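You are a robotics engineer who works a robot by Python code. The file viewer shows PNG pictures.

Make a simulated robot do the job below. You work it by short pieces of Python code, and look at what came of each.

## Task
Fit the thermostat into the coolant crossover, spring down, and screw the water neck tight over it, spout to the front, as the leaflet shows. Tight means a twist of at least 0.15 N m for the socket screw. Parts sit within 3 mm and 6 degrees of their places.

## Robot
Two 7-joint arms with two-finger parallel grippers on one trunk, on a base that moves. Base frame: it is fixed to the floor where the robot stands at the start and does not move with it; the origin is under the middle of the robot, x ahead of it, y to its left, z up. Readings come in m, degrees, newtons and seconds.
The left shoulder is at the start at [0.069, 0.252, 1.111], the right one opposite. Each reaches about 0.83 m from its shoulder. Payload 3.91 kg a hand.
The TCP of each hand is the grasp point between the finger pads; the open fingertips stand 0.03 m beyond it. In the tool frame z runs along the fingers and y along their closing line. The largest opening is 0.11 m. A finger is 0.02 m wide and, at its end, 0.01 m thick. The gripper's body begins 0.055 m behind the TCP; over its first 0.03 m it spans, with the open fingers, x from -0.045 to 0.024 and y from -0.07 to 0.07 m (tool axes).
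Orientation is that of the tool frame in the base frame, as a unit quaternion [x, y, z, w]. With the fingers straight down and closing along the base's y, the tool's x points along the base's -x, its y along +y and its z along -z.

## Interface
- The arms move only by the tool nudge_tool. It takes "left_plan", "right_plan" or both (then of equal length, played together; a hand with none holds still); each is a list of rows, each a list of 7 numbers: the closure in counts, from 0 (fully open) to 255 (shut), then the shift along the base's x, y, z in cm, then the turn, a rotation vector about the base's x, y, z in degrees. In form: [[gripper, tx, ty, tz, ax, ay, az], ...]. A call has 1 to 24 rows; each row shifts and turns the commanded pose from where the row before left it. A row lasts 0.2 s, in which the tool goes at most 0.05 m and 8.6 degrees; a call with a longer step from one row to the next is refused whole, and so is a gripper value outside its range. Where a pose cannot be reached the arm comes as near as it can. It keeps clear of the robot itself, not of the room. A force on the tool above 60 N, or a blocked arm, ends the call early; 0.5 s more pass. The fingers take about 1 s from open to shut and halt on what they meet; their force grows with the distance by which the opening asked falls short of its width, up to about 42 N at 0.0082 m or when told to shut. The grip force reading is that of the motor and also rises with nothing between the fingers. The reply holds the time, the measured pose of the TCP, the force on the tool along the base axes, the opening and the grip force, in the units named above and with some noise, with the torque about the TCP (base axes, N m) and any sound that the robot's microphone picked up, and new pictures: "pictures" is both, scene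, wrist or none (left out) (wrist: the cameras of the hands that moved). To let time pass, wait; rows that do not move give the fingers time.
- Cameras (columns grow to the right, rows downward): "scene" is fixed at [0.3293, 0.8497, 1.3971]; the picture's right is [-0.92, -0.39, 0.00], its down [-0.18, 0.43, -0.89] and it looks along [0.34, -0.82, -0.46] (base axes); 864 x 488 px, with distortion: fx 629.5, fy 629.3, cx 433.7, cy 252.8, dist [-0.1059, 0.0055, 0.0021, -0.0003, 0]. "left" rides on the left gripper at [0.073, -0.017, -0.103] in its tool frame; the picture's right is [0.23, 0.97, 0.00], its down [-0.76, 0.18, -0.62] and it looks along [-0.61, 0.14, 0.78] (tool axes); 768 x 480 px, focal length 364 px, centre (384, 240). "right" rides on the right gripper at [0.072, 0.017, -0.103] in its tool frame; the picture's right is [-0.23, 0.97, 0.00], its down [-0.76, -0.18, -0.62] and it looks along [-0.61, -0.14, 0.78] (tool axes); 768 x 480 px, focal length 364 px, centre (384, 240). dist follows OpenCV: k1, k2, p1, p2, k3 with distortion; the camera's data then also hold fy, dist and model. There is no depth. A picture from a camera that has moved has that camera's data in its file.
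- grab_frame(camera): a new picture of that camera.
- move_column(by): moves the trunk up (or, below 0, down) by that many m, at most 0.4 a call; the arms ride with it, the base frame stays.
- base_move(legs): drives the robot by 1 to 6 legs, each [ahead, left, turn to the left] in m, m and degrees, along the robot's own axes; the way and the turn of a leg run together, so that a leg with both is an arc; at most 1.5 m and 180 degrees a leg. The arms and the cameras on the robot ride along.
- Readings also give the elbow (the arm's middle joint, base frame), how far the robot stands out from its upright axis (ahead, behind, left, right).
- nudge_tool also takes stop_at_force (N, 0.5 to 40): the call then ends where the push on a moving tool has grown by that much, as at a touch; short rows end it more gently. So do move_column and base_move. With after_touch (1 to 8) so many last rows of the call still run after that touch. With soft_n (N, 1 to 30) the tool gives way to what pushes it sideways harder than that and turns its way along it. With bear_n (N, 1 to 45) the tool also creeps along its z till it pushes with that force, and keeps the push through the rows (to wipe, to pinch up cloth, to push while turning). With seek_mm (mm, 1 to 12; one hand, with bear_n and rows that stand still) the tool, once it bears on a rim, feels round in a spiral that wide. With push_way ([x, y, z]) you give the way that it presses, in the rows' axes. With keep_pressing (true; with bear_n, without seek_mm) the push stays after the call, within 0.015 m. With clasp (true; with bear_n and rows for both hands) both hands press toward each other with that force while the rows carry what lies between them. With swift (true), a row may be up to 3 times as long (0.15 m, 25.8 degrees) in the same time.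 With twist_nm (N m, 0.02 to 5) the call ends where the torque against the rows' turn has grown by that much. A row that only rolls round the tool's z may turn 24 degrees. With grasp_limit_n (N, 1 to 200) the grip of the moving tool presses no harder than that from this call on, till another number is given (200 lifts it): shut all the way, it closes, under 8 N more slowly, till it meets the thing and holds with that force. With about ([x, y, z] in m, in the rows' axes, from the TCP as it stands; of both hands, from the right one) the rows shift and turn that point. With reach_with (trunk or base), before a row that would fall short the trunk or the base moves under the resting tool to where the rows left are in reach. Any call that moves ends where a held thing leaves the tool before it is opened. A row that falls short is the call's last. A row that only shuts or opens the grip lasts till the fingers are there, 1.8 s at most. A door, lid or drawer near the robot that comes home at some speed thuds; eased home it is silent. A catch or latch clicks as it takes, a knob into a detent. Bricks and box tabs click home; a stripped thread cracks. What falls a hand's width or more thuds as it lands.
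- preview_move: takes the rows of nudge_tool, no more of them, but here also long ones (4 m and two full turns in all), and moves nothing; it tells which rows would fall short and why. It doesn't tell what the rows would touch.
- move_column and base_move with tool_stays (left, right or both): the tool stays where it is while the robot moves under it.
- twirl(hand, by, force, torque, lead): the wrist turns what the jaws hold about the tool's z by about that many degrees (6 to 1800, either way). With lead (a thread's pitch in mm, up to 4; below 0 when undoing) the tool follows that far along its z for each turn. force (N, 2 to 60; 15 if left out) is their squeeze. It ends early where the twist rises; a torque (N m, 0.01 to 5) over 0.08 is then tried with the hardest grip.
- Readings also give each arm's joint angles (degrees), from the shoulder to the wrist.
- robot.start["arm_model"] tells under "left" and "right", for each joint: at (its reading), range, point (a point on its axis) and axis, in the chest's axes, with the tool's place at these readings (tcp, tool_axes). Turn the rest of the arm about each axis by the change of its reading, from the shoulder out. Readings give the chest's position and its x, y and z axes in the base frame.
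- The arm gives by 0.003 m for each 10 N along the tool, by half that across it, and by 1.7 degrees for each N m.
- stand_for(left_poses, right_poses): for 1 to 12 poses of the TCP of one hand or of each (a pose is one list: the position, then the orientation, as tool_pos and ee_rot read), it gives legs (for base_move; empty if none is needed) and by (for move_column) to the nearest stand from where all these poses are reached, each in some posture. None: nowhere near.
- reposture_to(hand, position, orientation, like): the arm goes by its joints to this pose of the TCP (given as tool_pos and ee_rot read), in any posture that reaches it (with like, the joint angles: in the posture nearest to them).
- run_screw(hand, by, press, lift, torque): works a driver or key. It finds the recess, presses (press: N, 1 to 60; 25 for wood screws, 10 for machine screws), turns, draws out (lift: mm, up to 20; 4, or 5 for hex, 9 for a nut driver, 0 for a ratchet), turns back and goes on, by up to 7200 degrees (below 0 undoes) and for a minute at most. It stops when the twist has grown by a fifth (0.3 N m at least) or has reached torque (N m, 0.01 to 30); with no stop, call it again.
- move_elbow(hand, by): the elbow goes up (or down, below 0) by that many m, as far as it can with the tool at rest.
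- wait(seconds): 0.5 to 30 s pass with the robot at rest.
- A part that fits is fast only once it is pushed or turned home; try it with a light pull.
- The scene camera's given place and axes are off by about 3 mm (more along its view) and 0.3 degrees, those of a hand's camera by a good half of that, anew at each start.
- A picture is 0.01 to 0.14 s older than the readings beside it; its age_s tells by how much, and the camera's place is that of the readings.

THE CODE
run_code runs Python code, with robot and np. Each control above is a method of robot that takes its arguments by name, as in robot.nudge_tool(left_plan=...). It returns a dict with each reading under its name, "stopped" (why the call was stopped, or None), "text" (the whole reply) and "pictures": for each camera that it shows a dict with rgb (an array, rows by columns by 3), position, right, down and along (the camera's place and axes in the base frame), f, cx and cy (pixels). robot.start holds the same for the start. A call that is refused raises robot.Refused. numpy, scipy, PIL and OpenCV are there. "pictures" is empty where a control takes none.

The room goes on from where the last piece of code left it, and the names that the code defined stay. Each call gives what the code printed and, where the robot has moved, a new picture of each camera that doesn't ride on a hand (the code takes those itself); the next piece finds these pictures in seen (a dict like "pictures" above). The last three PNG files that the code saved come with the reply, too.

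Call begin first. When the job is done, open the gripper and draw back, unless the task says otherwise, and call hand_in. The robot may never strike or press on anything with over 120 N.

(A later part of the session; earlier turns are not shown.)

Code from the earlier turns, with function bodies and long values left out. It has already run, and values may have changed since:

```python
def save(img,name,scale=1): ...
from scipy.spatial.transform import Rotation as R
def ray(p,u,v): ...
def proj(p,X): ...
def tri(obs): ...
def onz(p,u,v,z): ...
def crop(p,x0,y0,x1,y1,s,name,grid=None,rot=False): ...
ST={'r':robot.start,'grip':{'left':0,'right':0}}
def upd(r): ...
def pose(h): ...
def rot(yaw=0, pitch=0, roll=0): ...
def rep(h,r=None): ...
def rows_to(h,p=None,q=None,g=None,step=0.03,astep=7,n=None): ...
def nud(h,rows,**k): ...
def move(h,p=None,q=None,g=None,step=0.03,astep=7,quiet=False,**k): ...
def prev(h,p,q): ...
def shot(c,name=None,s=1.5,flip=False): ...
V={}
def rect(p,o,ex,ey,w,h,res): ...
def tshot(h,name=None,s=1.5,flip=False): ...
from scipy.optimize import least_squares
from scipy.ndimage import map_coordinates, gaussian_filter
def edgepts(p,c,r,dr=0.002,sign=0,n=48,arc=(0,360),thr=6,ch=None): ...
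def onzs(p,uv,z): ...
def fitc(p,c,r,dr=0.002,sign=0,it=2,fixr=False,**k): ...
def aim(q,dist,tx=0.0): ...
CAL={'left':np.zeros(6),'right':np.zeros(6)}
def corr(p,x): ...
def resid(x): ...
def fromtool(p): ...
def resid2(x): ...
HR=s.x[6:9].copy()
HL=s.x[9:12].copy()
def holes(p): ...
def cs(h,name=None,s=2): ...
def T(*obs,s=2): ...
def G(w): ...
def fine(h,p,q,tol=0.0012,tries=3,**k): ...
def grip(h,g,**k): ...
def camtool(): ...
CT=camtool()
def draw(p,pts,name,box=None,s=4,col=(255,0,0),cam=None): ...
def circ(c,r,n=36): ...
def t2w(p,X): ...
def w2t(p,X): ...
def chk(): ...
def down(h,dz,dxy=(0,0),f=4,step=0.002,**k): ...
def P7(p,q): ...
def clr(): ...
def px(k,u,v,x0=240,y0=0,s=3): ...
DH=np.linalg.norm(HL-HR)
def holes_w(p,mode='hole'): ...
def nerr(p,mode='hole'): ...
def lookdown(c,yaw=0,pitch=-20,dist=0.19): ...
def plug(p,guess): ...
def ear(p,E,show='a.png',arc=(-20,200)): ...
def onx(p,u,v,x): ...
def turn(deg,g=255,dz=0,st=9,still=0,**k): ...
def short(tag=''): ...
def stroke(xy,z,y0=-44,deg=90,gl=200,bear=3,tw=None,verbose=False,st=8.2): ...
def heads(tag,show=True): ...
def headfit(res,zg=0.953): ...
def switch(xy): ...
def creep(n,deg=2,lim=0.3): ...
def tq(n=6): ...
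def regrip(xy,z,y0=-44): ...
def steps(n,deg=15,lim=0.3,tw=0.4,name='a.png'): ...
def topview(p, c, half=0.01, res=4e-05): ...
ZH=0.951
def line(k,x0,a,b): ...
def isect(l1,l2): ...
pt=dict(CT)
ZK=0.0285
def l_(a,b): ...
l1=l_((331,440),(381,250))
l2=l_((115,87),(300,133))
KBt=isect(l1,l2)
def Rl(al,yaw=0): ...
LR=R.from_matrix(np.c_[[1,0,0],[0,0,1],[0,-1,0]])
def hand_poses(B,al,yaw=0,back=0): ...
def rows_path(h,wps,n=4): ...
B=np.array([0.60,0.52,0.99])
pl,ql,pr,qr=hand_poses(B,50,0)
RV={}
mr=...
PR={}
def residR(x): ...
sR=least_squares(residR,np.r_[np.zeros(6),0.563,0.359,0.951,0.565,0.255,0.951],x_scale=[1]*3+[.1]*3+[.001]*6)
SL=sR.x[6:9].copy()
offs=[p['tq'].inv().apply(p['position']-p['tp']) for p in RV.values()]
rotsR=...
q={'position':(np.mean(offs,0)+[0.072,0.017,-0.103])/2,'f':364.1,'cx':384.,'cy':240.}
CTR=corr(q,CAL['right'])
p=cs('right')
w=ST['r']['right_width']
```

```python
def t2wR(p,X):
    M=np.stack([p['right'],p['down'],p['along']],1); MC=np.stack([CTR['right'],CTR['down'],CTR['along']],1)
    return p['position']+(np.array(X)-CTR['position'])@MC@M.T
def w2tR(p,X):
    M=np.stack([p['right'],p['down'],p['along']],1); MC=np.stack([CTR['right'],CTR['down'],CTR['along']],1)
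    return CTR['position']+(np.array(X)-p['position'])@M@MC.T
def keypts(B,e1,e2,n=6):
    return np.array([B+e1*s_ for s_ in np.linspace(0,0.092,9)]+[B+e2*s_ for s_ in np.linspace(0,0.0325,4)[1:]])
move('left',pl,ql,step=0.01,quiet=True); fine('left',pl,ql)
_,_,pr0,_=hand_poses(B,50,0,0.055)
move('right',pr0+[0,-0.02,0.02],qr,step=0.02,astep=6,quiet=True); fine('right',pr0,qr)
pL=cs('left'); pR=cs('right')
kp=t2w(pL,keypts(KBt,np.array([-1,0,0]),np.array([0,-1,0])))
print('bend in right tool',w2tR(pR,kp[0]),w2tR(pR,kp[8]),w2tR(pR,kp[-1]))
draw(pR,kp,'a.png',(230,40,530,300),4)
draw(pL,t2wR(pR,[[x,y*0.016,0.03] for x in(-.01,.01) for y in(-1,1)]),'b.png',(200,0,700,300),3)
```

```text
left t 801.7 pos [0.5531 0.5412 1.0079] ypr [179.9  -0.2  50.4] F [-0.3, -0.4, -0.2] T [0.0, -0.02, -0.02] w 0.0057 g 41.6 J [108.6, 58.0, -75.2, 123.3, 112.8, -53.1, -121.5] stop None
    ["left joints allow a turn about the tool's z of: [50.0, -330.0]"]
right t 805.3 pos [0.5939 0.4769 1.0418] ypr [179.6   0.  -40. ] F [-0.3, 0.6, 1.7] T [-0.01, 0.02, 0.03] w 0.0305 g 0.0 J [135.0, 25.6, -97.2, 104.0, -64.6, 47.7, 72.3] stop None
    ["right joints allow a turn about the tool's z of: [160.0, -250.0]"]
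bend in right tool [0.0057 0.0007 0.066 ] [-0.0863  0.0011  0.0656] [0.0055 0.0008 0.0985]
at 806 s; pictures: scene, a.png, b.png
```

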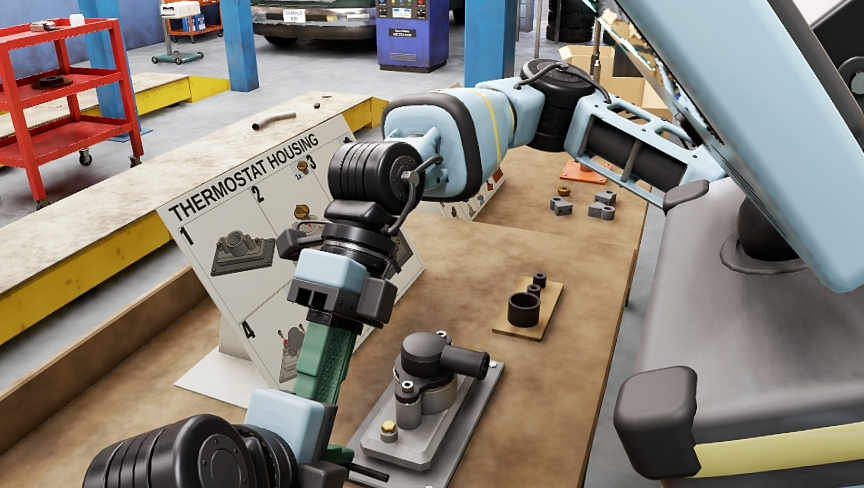

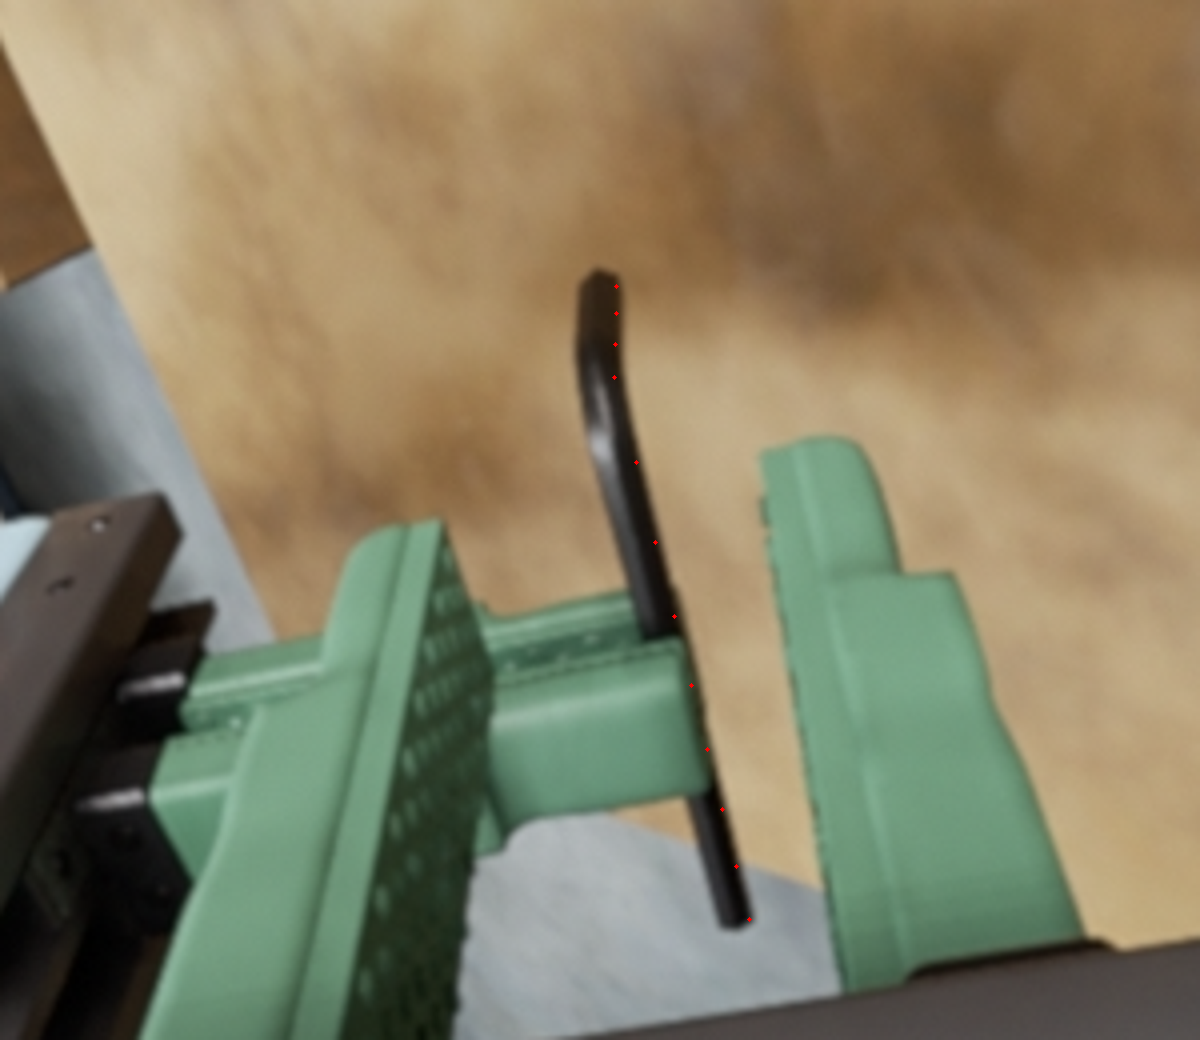

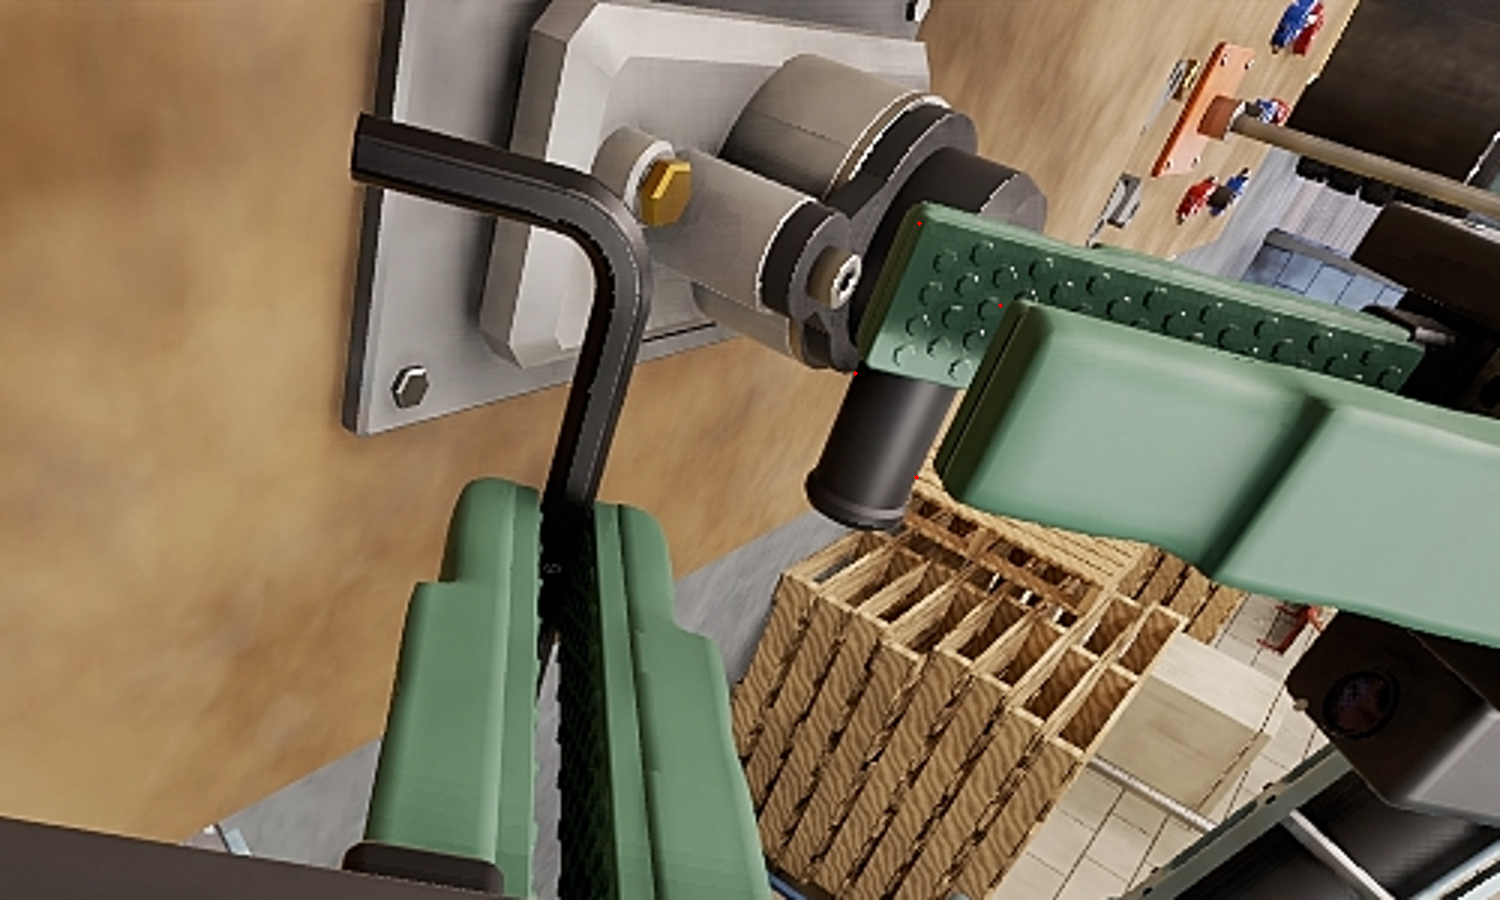

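```python
def rel(h,v,n=None,step=0.004,still=1,**k):
    _,q=pose(h); d=q.apply(v); n=n or max(1,int(np.ceil(np.linalg.norm(d)/step))); g=ST['grip'][h]
    r=nud(h,[[g]+(d/n*100).tolist()+[0,0,0]]*n+[[g,0,0,0,0,0,0]]*still,**k); rep(h); return r
def both(tag=None):
    pL=cs('left'); pR=cs('right')
    model=keypts(np.array([0.005,0,0.012]),np.array([-1,0,0]),np.array([0,0,1]))
    save(np.hstack([draw(pR,model,None,(300,110,460,290),5,cam=CTR),draw(pL,None,None,(300,20,480,200),5)]),'a.png'); return pL,pR
r=rel('right',[-0.0003,-0.0013,0.030],stop_at_force=4)
if not r['stopped']: r=rel('right',[0,0,0.025],stop_at_force=4)
pL,pR=both()
```

```text
right t 808.3 pos [0.5947 0.4963 1.0191] ypr [179.5  -0.1 -40.1] F [-0.1, 1.0, 0.7] T [0.04, 0.0, 0.03] w 0.0305 g 0.1 J [133.3, 22.3, -98.9, 102.6, -67.2, 44.9, 73.9] stop None
    ["right joints allow a turn about the tool's z of: [170.0, -250.0]"]
right t 810.1 pos [0.5962 0.512  1.0011] ypr [179.6  -0.1 -40. ] F [0.4, 0.6, -0.5] T [-0.03, -0.04, -0.01] w 0.0305 g 0.1 J [131.8, 19.5, -100.1, 101.0, -69.2, 43.0, 74.8] stop None
    ["right joints allow a turn about the tool's z of: [180.0, -250.0]"]
at 811 s; pictures: scene, a.png
```

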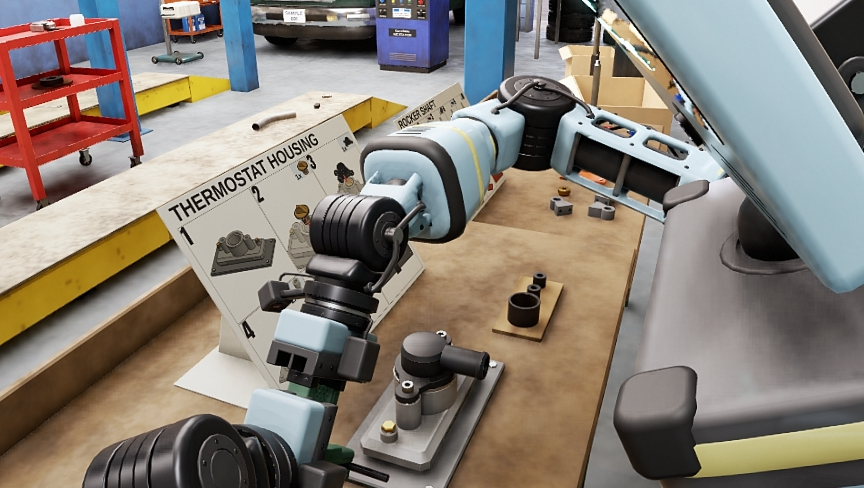

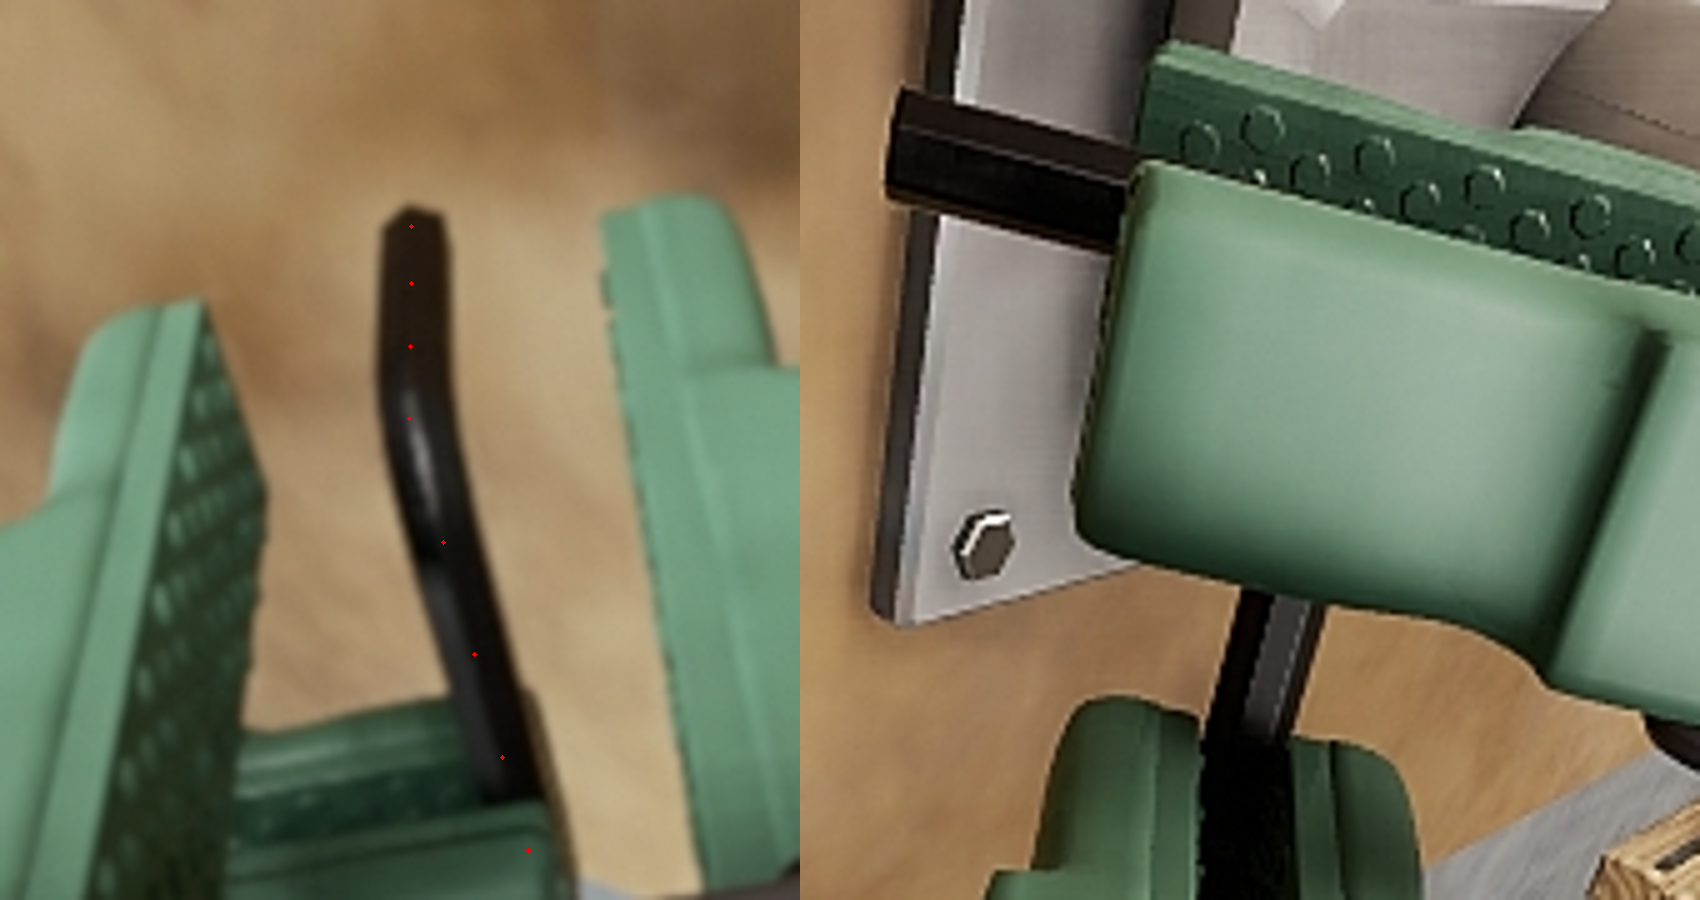

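```python
pt=dict(CT); pt['rgb']=pL['rgb']
a=onz(*px(pt,1138-800,168,300,20,5),ZK-0.016); b=onz(*px(pt,1072-800,495,300,20,5),ZK-0.016); c=onz(*px(pt,1160-800,62,300,20,5),ZK+0.016)
print(a,b,c)
print('bend in right tool',w2tR(pR,t2w(pL,KBt)))
```

```text
[ 0.0523 -0.0166  0.0125] [ 0.0325 -0.0169  0.0125] [ 0.0527 -0.0164  0.0445]
bend in right tool [0.0035 0.0044 0.0118]
at 811 s; pictures: none, as the robot has not moved
```

```python
grip('right',G(0.012)); r=grip('right',255,grasp_limit_n=200); rep('left')
i0=draw(shot('right'),None,None,(300,110,460,290),4)
if 0.003<r['right_width']<0.0075 and r['right_grasp_force']>30:
    grip('left',G(0.025)); rep('right')
    i1=draw(shot('right'),None,None,(300,110,460,290),4)
    rel('left',[0,0,-0.04],step=0.005)
    pL=cs('left'); pR=cs('right'); V['kr0']=pR; V['kl0']=pL
    save(np.hstack([i0,i1,draw(pR,None,None,(300,110,460,290),4)]),'a.png'); draw(pL,None,'b.png',(280,0,520,220),5)
```

```text
right t 811.8 pos [0.596  0.5118 1.0012] ypr [179.6  -0.1 -40. ] F [-0.7, -0.1, 0.0] T [0.0, 0.03, 0.03] w 0.0125 g 0.0 J [131.8, 19.5, -100.1, 101.0, -69.2, 43.0, 74.9] stop None
    ["right joints allow a turn about the tool's z of: [180.0, -250.0]"]
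right t 812.4 pos [0.596  0.5118 1.0012] ypr [179.6  -0.1 -40.1] F [-0.3, 0.0, 0.5] T [-0.01, -0.02, 0.02] w 0.0051 g 41.5 J [131.8, 19.5, -100.1, 101.0, -69.2, 43.0, 74.9] stop None
    ["right joints allow a turn about the tool's z of: [180.0, -250.0]"]
left t 812.4 pos [0.5531 0.5411 1.0079] ypr [179.9  -0.2  50.4] F [0.3, -0.3, 0.5] T [-0.03, -0.03, 0.04] w 0.0057 g 42.2 J [110.1, 58.2, -76.9, 123.4, 113.4, -52.3, -121.9] stop None
    ["right joints allow a turn about the tool's z of: [180.0, -250.0]"]
left t 813.0 pos [0.5532 0.5411 1.0078] ypr [-179.9    0.2   50.4] F [0.5, -0.6, 0.7] T [0.02, 0.01, 0.01] w 0.0248 g 0.1 J [110.0, 58.1, -76.9, 123.2, 113.7, -52.4, -122.0] stop None
    ["left joints allow a turn about the tool's z of: [50.0, -330.0]"]
right t 813.0 pos [0.5961 0.5118 1.0012] ypr [179.6  -0.1 -40. ] F [-0.8, 0.2, -0.1] T [-0.02, -0.01, 0.0] w 0.0051 g 42.0 J [131.8, 19.5, -100.1, 101.0, -69.2, 43.0, 74.9] stop None
    ["left joints allow a turn about the tool's z of: [50.0, -330.0]"]
left t 815.1 pos [0.5506 0.572  1.0312] ypr [180.    0.1  50.3] F [0.7, -1.1, 0.5] T [0.03, -0.01, 0.0] w 0.0248 g 0.1 J [110.5, 62.5, -73.2, 122.8, 119.2, -56.8, -125.5] stop None
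    ["left joints allow a turn about the tool's z of: [50.0, -330.0]"]
at 816 s; pictures: scene, a.png, b.png
```

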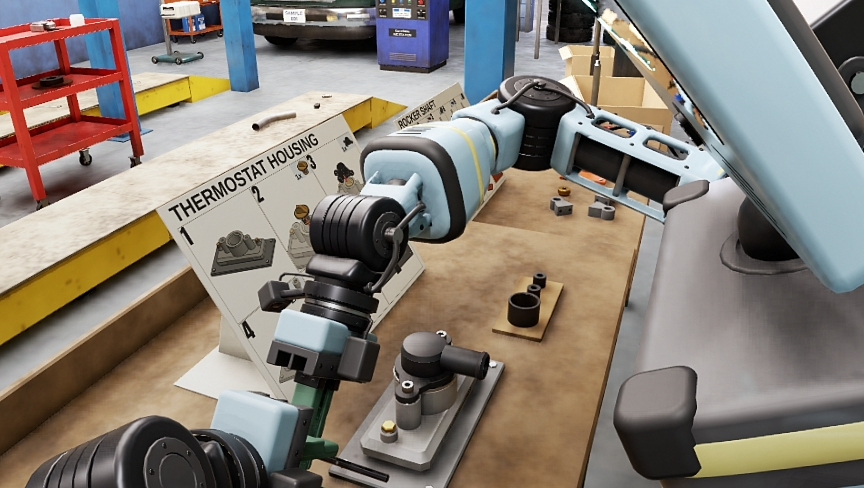

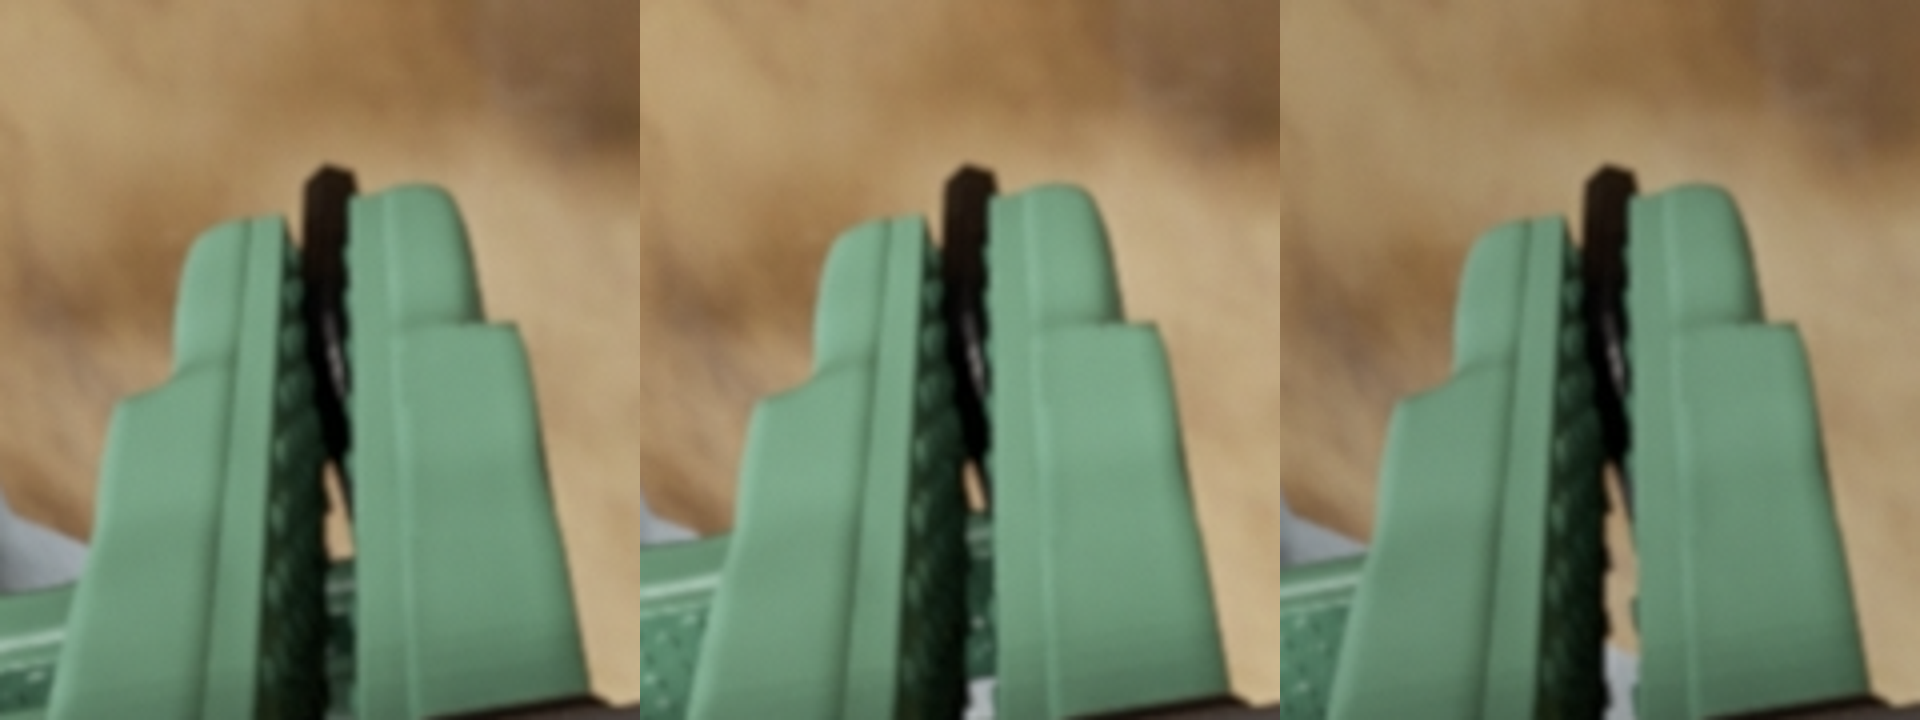

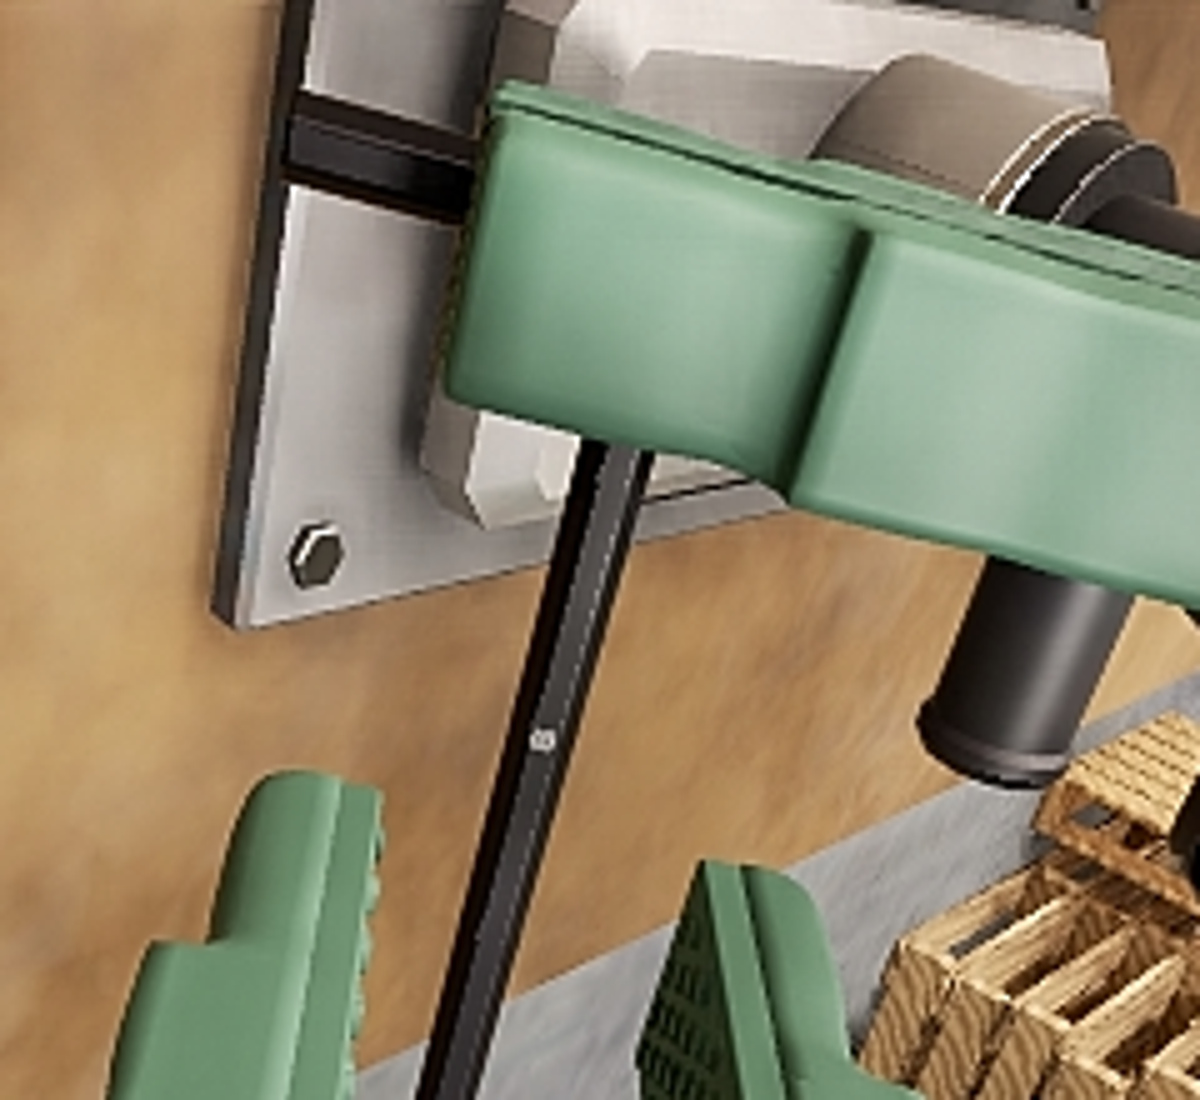

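```python
def hexang(p,c,rmax=0.0040):
    res=0.0001; half=0.008
    im=rect(p,[c[0]+half,c[1]+half,c[2]],[0,-1,0],[-1,0,0],2*half,2*half,res).astype(float).mean(2)
    im=gaussian_filter(np.sqrt(im),1.5); gv,gu=np.gradient(im); gx,gy=-gv,-gu
    vv,uu=np.mgrid[:im.shape[0],:im.shape[1]]; rr=np.hypot(uu-80,vv-80)*res
    m=(rr<rmax); th=np.arctan2(gy,gx); w=(gx**2+gy**2)*m
    z=(w*np.exp(6j*th)).sum()/w.sum()
    return (np.degrees(np.angle(z))/6+30+30)%60-30,abs(z)   # corner direction from +x
for nm,c in(('L',HL),('R',HR)):
    for k in('m2-179','m21'):
        p=V[k]; cc=fitc(p,[c[0]+0.0005,c[1]+0.0005,ZH],0.0064,0.0018,-1,fixr=True)[0]; print(nm,k,np.round(hexang(p,cc),2))
    for i,p in RV.items():
        p=corr(p,CAL['right']); cc=onz(p,*PR[i,0 if nm=='L' else 1],0.951); print(nm,i,np.round(hexang(p,cc),2))
rows=[]
for j in(0,1):
    rows.append(np.hstack([topview(corr(RV[i],CAL['right']),onz(corr(RV[i],CAL['right']),*PR[i,j],0.951),0.0075,0.00005) for i in range(6)]))
save(np.vstack(rows),'a.png')
```

```text
L m2-179 [-10.     0.18]
L m21 [-5.16  0.14]
L 0 [-6.73  0.35]
L 1 [0.76 0.13]
L 2 [6.24 0.32]
L 3 [-2.58  0.27]
L 4 [-6.84  0.23]
L 5 [-7.14  0.34]
R m2-179 [-22.69   0.17]
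R m21 [1.39 0.08]
R 0 [26.57  0.22]
R 1 [20.66  0.18]
R 2 [-26.21   0.22]
R 3 [6.81 0.19]
R 4 [29.41  0.18]
R 5 [-28.35   0.5 ]
at 816 s; pictures: a.png
```

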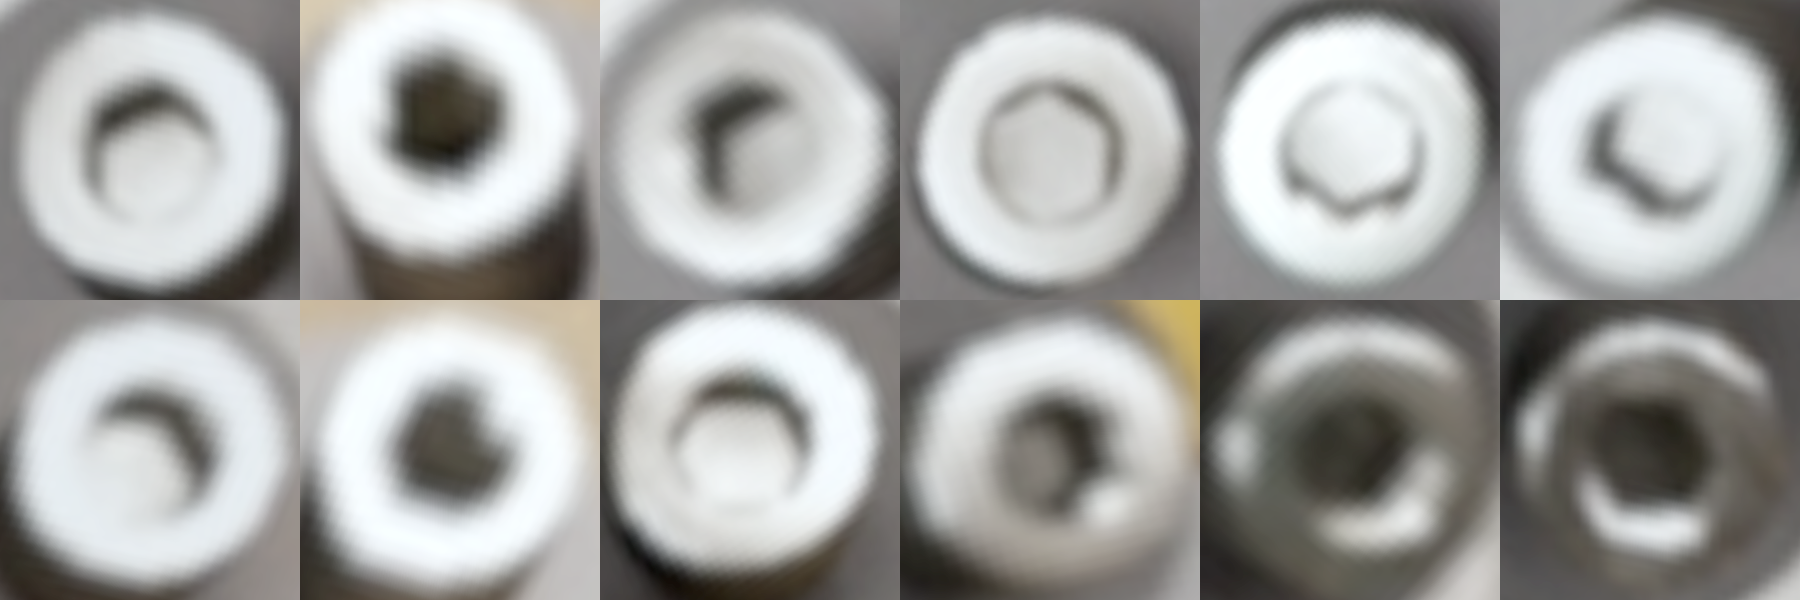

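```python
KT_=np.array([0.0043,0.0,0.046])
rel('left',[0,0,-0.05],step=0.015)
r=move('right',[0.585,0.42,1.06],rot(-170),step=0.015,astep=6,quiet=True)
if not r['stopped']: r=move('right',[0.57,0.37,1.06],rot(-90),astep=7,quiet=True)
qk=rot(-3)
def tcp_for(S_,h,q): return np.array([S_[0],S_[1],0.951+h])-q.apply(KT_)
if not r['stopped']: r=move('right',tcp_for(SL,0.05,qk),qk,astep=7,quiet=True)
fine('right',tcp_for(SL,0.02,qk),qk)
ql2=Rl(62); pl2=np.array([0.535,0.475,1.0]); prev('left',pl2,ql2)
pR=cs('right'); draw(pR,np.r_[circ(SL,0.0064,16),t2wR(pR,circ(KT_,0.0034,6))],'a.png',(330,90,440,200),8)
```

```text
left t 817.3 pos [0.5529 0.61   1.0646] ypr [-179.9    0.2   50.4] F [0.3, 0.7, -0.2] T [-0.03, 0.02, -0.01] w 0.0248 g 0.0 J [111.9, 66.9, -68.6, 120.3, 125.8, -63.6, -129.3] stop None
    ["left joints allow a turn about the tool's z of: [50.0, -320.0]"]
right t 827.4 pos [0.5676 0.3617 1.0162] ypr [-2.7 -0.2 -0. ] F [-0.2, -0.3, 0.5] T [-0.02, -0.01, 0.04] w 0.0051 g 42.0 J [131.5, 25.7, -88.3, 107.6, -76.9, 93.3, -95.2] stop None
    ["right joints allow a turn about the tool's z of: [290.0, -80.0]"]
every row is in reach
at 828 s; pictures: scene, a.png
```

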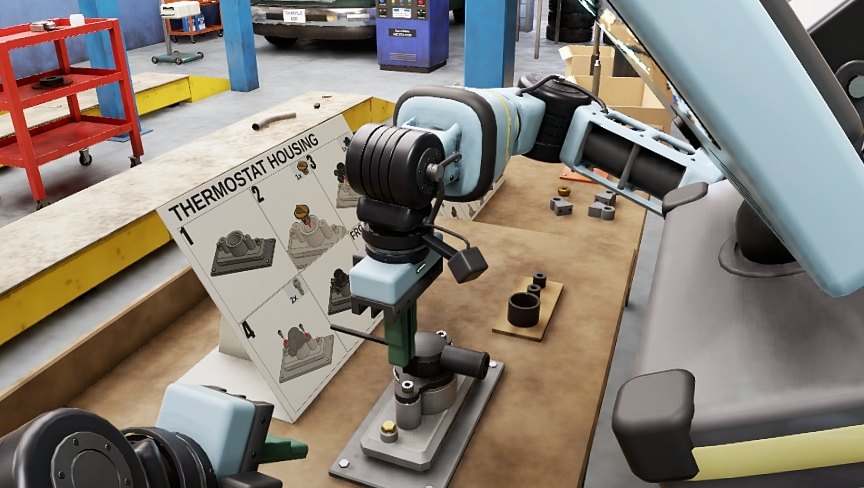

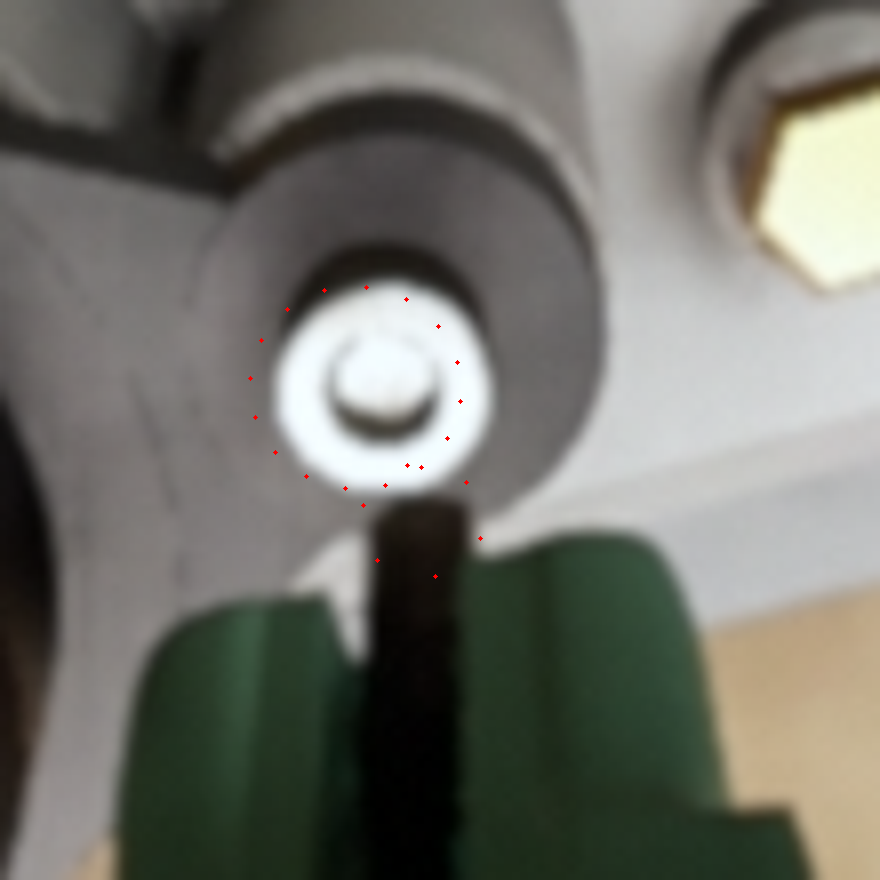

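```python
move('left',pl2+[0,0.03,0.02],ql2,step=0.015,quiet=True); move('left',pl2,ql2,step=0.01)
fine('right',tcp_for(SL+[-0.001,0.001,0],0.007,qk),qk)
def view2(S_,name='a.png',hw=32,s=12):
    pR=cs('right'); pL=corr(shot('left'),CAL['left']); ims=[];org=[]
    for p in(pR,pL):
        u,v=proj(p,S_+[0,0,0.003])[0].astype(int); org.append((u-hw,v-hw))
        im=draw(p,None,None,(u-hw,v-hw,u+hw,v+hw),s).astype(float); ims.append((255*(im/255)**0.75).astype(np.uint8))
    save(np.hstack(ims),name); return pR,pL,org
pR,pL,org=view2(SL); print(org,pL['position'])
```

```text
left t 831.2 pos [0.5359 0.4735 0.9995] ypr [-180.    -0.3   62. ] F [0.1, -0.5, 0.1] T [-0.02, 0.0, -0.05] w 0.0248 g 0.1 J [104.1, 52.0, -78.6, 126.3, 107.3, -36.5, -118.2] stop None
    ["left joints allow a turn about the tool's z of: [50.0, -330.0]"]
right t 832.4 pos [0.5654 0.3611 1.004 ] ypr [-2.7 -0.2 -0. ] F [1.0, -0.5, 0.2] T [0.02, -0.01, -0.03] w 0.0051 g 42.2 J [129.8, 25.9, -89.3, 108.7, -78.5, 92.1, -94.6] stop None
    ["right joints allow a turn about the tool's z of: [290.0, -80.0]"]
[(np.int64(346), np.int64(121)), (np.int64(384), np.int64(39))] [0.6116 0.5736 1.0331]
at 833 s; pictures: scene, a.png
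```

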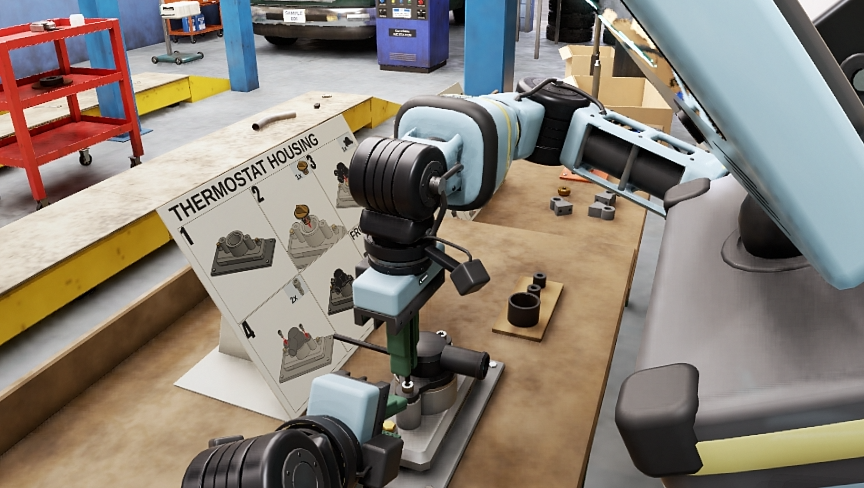

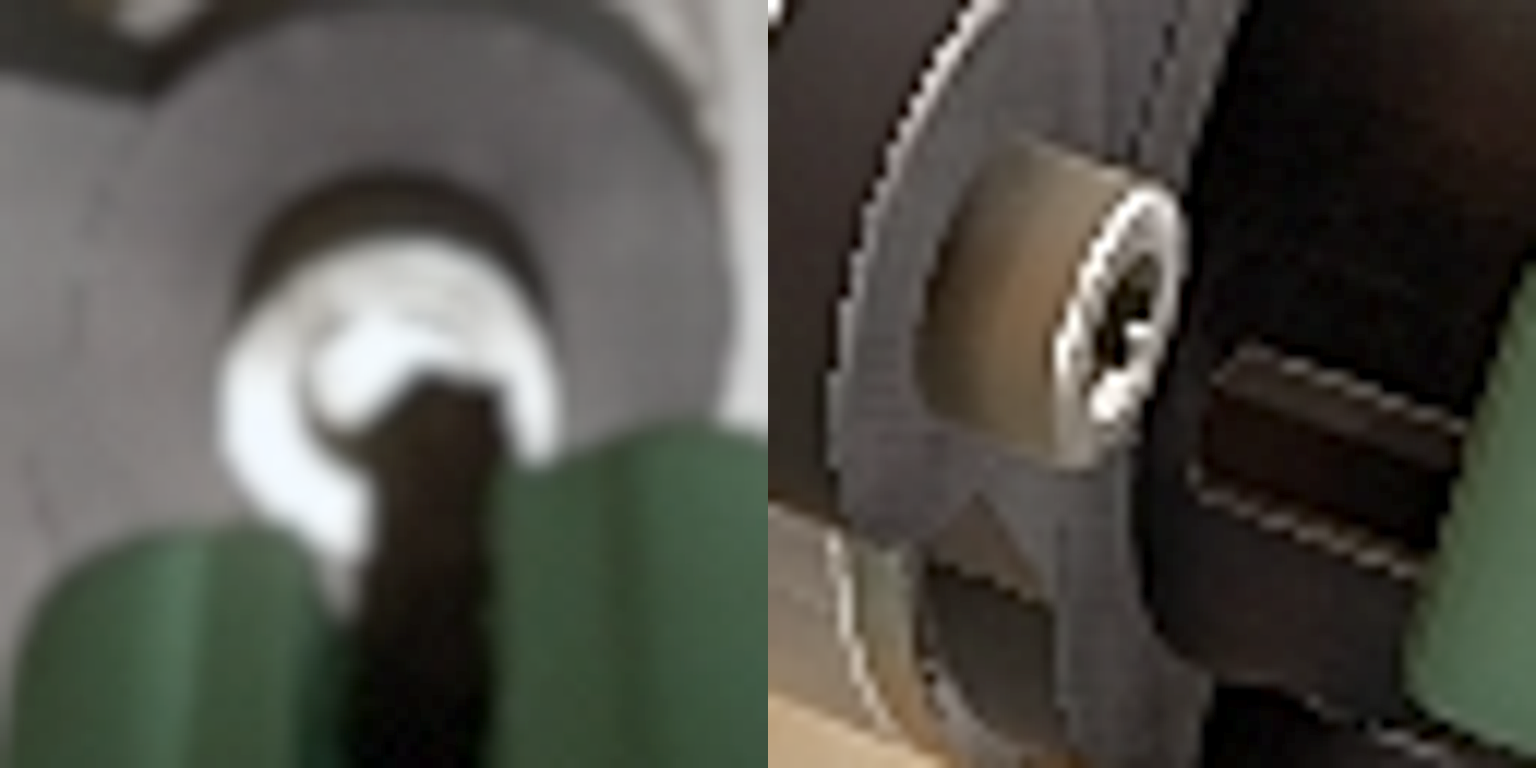

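```python
def tri2(pR,pL,org,a,b,s=12):
    return tri([px(pR,a[0],a[1],*org[0],s),px(pL,b[0]-768,b[1],*org[1],s)])
Hc,r1=tri2(pR,pL,org,(390,400),(1122,325)); Tc,r2=tri2(pR,pL,org,(437,450),(1226,420))
print(Hc,r1,Tc,r2,(Tc-Hc)*1000, w2tR(pR,Tc))
d=(Hc-Tc)
nud('right',[[255,d[0]*50,d[1]*50,-0.12,0,0,0]]*2+[[255,0,0,0,0,0,0]]); rep('right')
pR,pL,org=view2(SL); print(org)
```

```text
[0.5638 0.3598 0.9511] [[-0.1, 0.6], [-0.4, 0.4]] [0.5624 0.3622 0.9586] [[0.0, -0.3], [0.2, -0.2]] [-1.3699  2.3975  7.4923] [ 0.003  -0.0004  0.0458]
right t 833.6 pos [0.5665 0.359  1.0031] ypr [-2.7 -0.1 -0. ] F [-0.4, -1.2, -0.9] T [0.02, 0.03, -0.03] w 0.0051 g 42.1 J [129.6, 26.2, -89.4, 108.8, -78.8, 91.9, -94.8] stop None
    ["right joints allow a turn about the tool's z of: [290.0, -70.0]"]
[(np.int64(350), np.int64(122)), (np.int64(384), np.int64(39))]
at 834 s; pictures: scene, a.png
```

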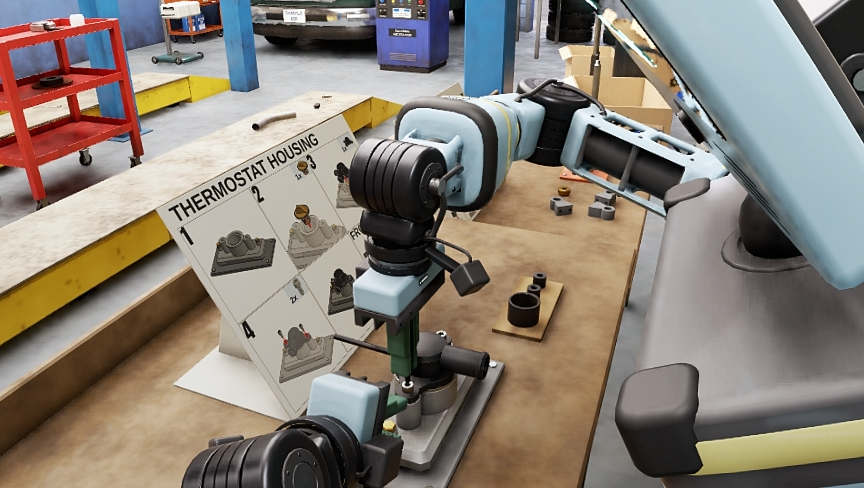

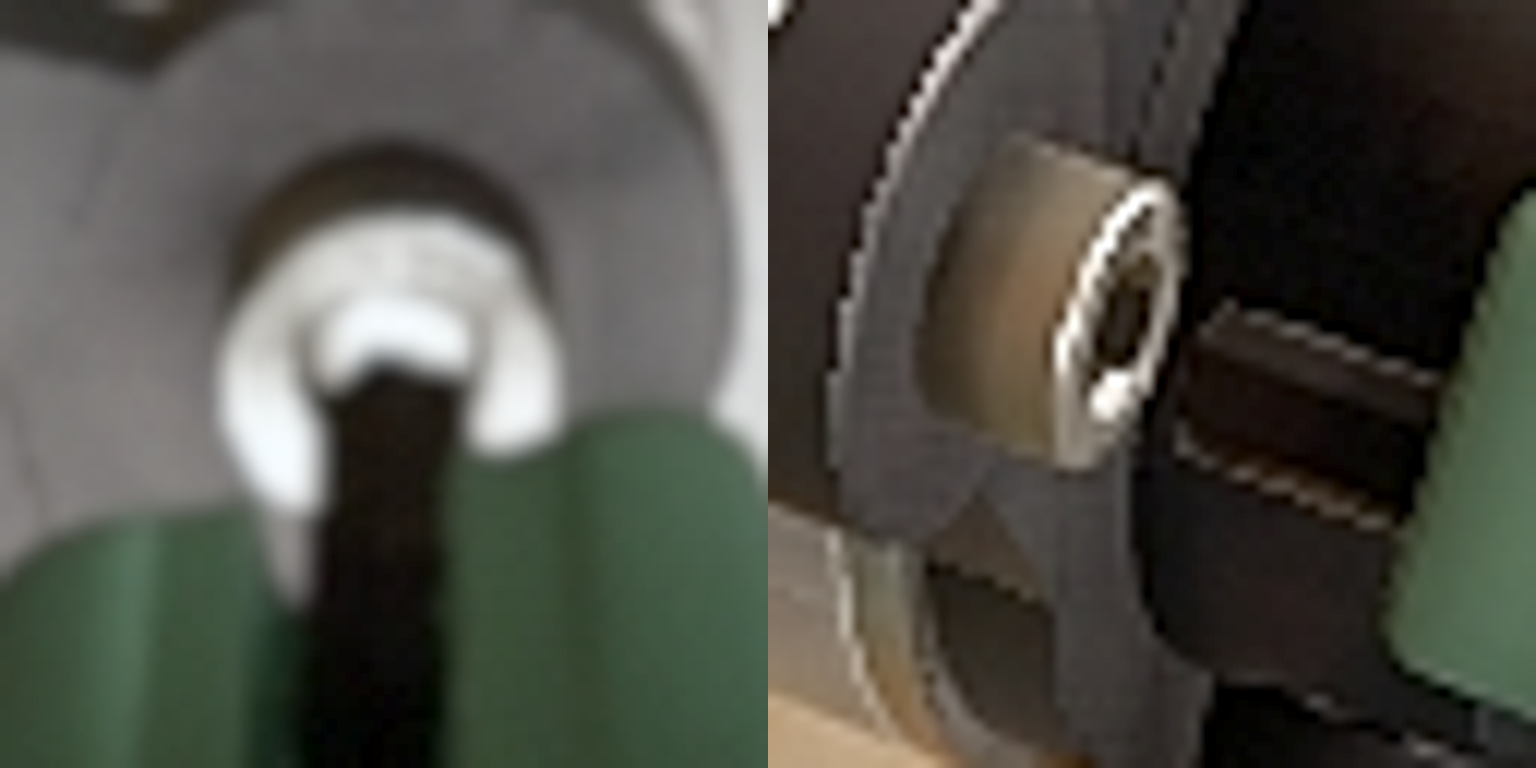

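```python
Hc,r1=tri2(pR,pL,org,(390,378),(1122,325)); Tc,r2=tri2(pR,pL,org,(389,438),(1204,378))
print(Hc,r1,Tc,r2,(Tc-Hc)*1000, w2tR(pR,Tc))
KT_=np.array([0.003,-0.0003,0.0458])
d=(Hc-Tc); z0=pose('right')[0][2]
r=down('right',0.013,d[:2],f=3,step=0.0012); print('went',z0-pose('right')[0][2])
pR,pL,org=view2(SL); print(org)
```

```text
[0.5635 0.3601 0.951 ] [[-0.2, 1.5], [-0.9, 0.9]] [0.563  0.3603 0.9561] [[-0.0, 0.5], [-0.3, 0.3]] [-0.4358  0.1655  5.0772] [ 0.002  -0.0007  0.0472]
right t 836.3 pos [0.5668 0.3575 0.9962] ypr [-2.7 -0.1 -0. ] F [-0.7, -0.2, -1.0] T [-0.02, -0.01, -0.02] w 0.0051 g 41.6 J [129.0, 26.3, -89.7, 108.9, -79.5, 91.6, -94.8] stop stopped in row 8 (right hand): the force on the tool changed by as much as was asked; the commanded pose now lies on the row's line, as far along as the tool got
    ["right joints allow a turn about the tool's z of: [290.0, -70.0]", "stopped in row 8 (right hand): the force on the tool changed by as much as was asked; the commanded pose now lies on the row's line, as far along as the tool got"]
went 0.007000000000000117
[(np.int64(347), np.int64(127)), (np.int64(383), np.int64(39))]
at 837 s; pictures: scene, a.png
```

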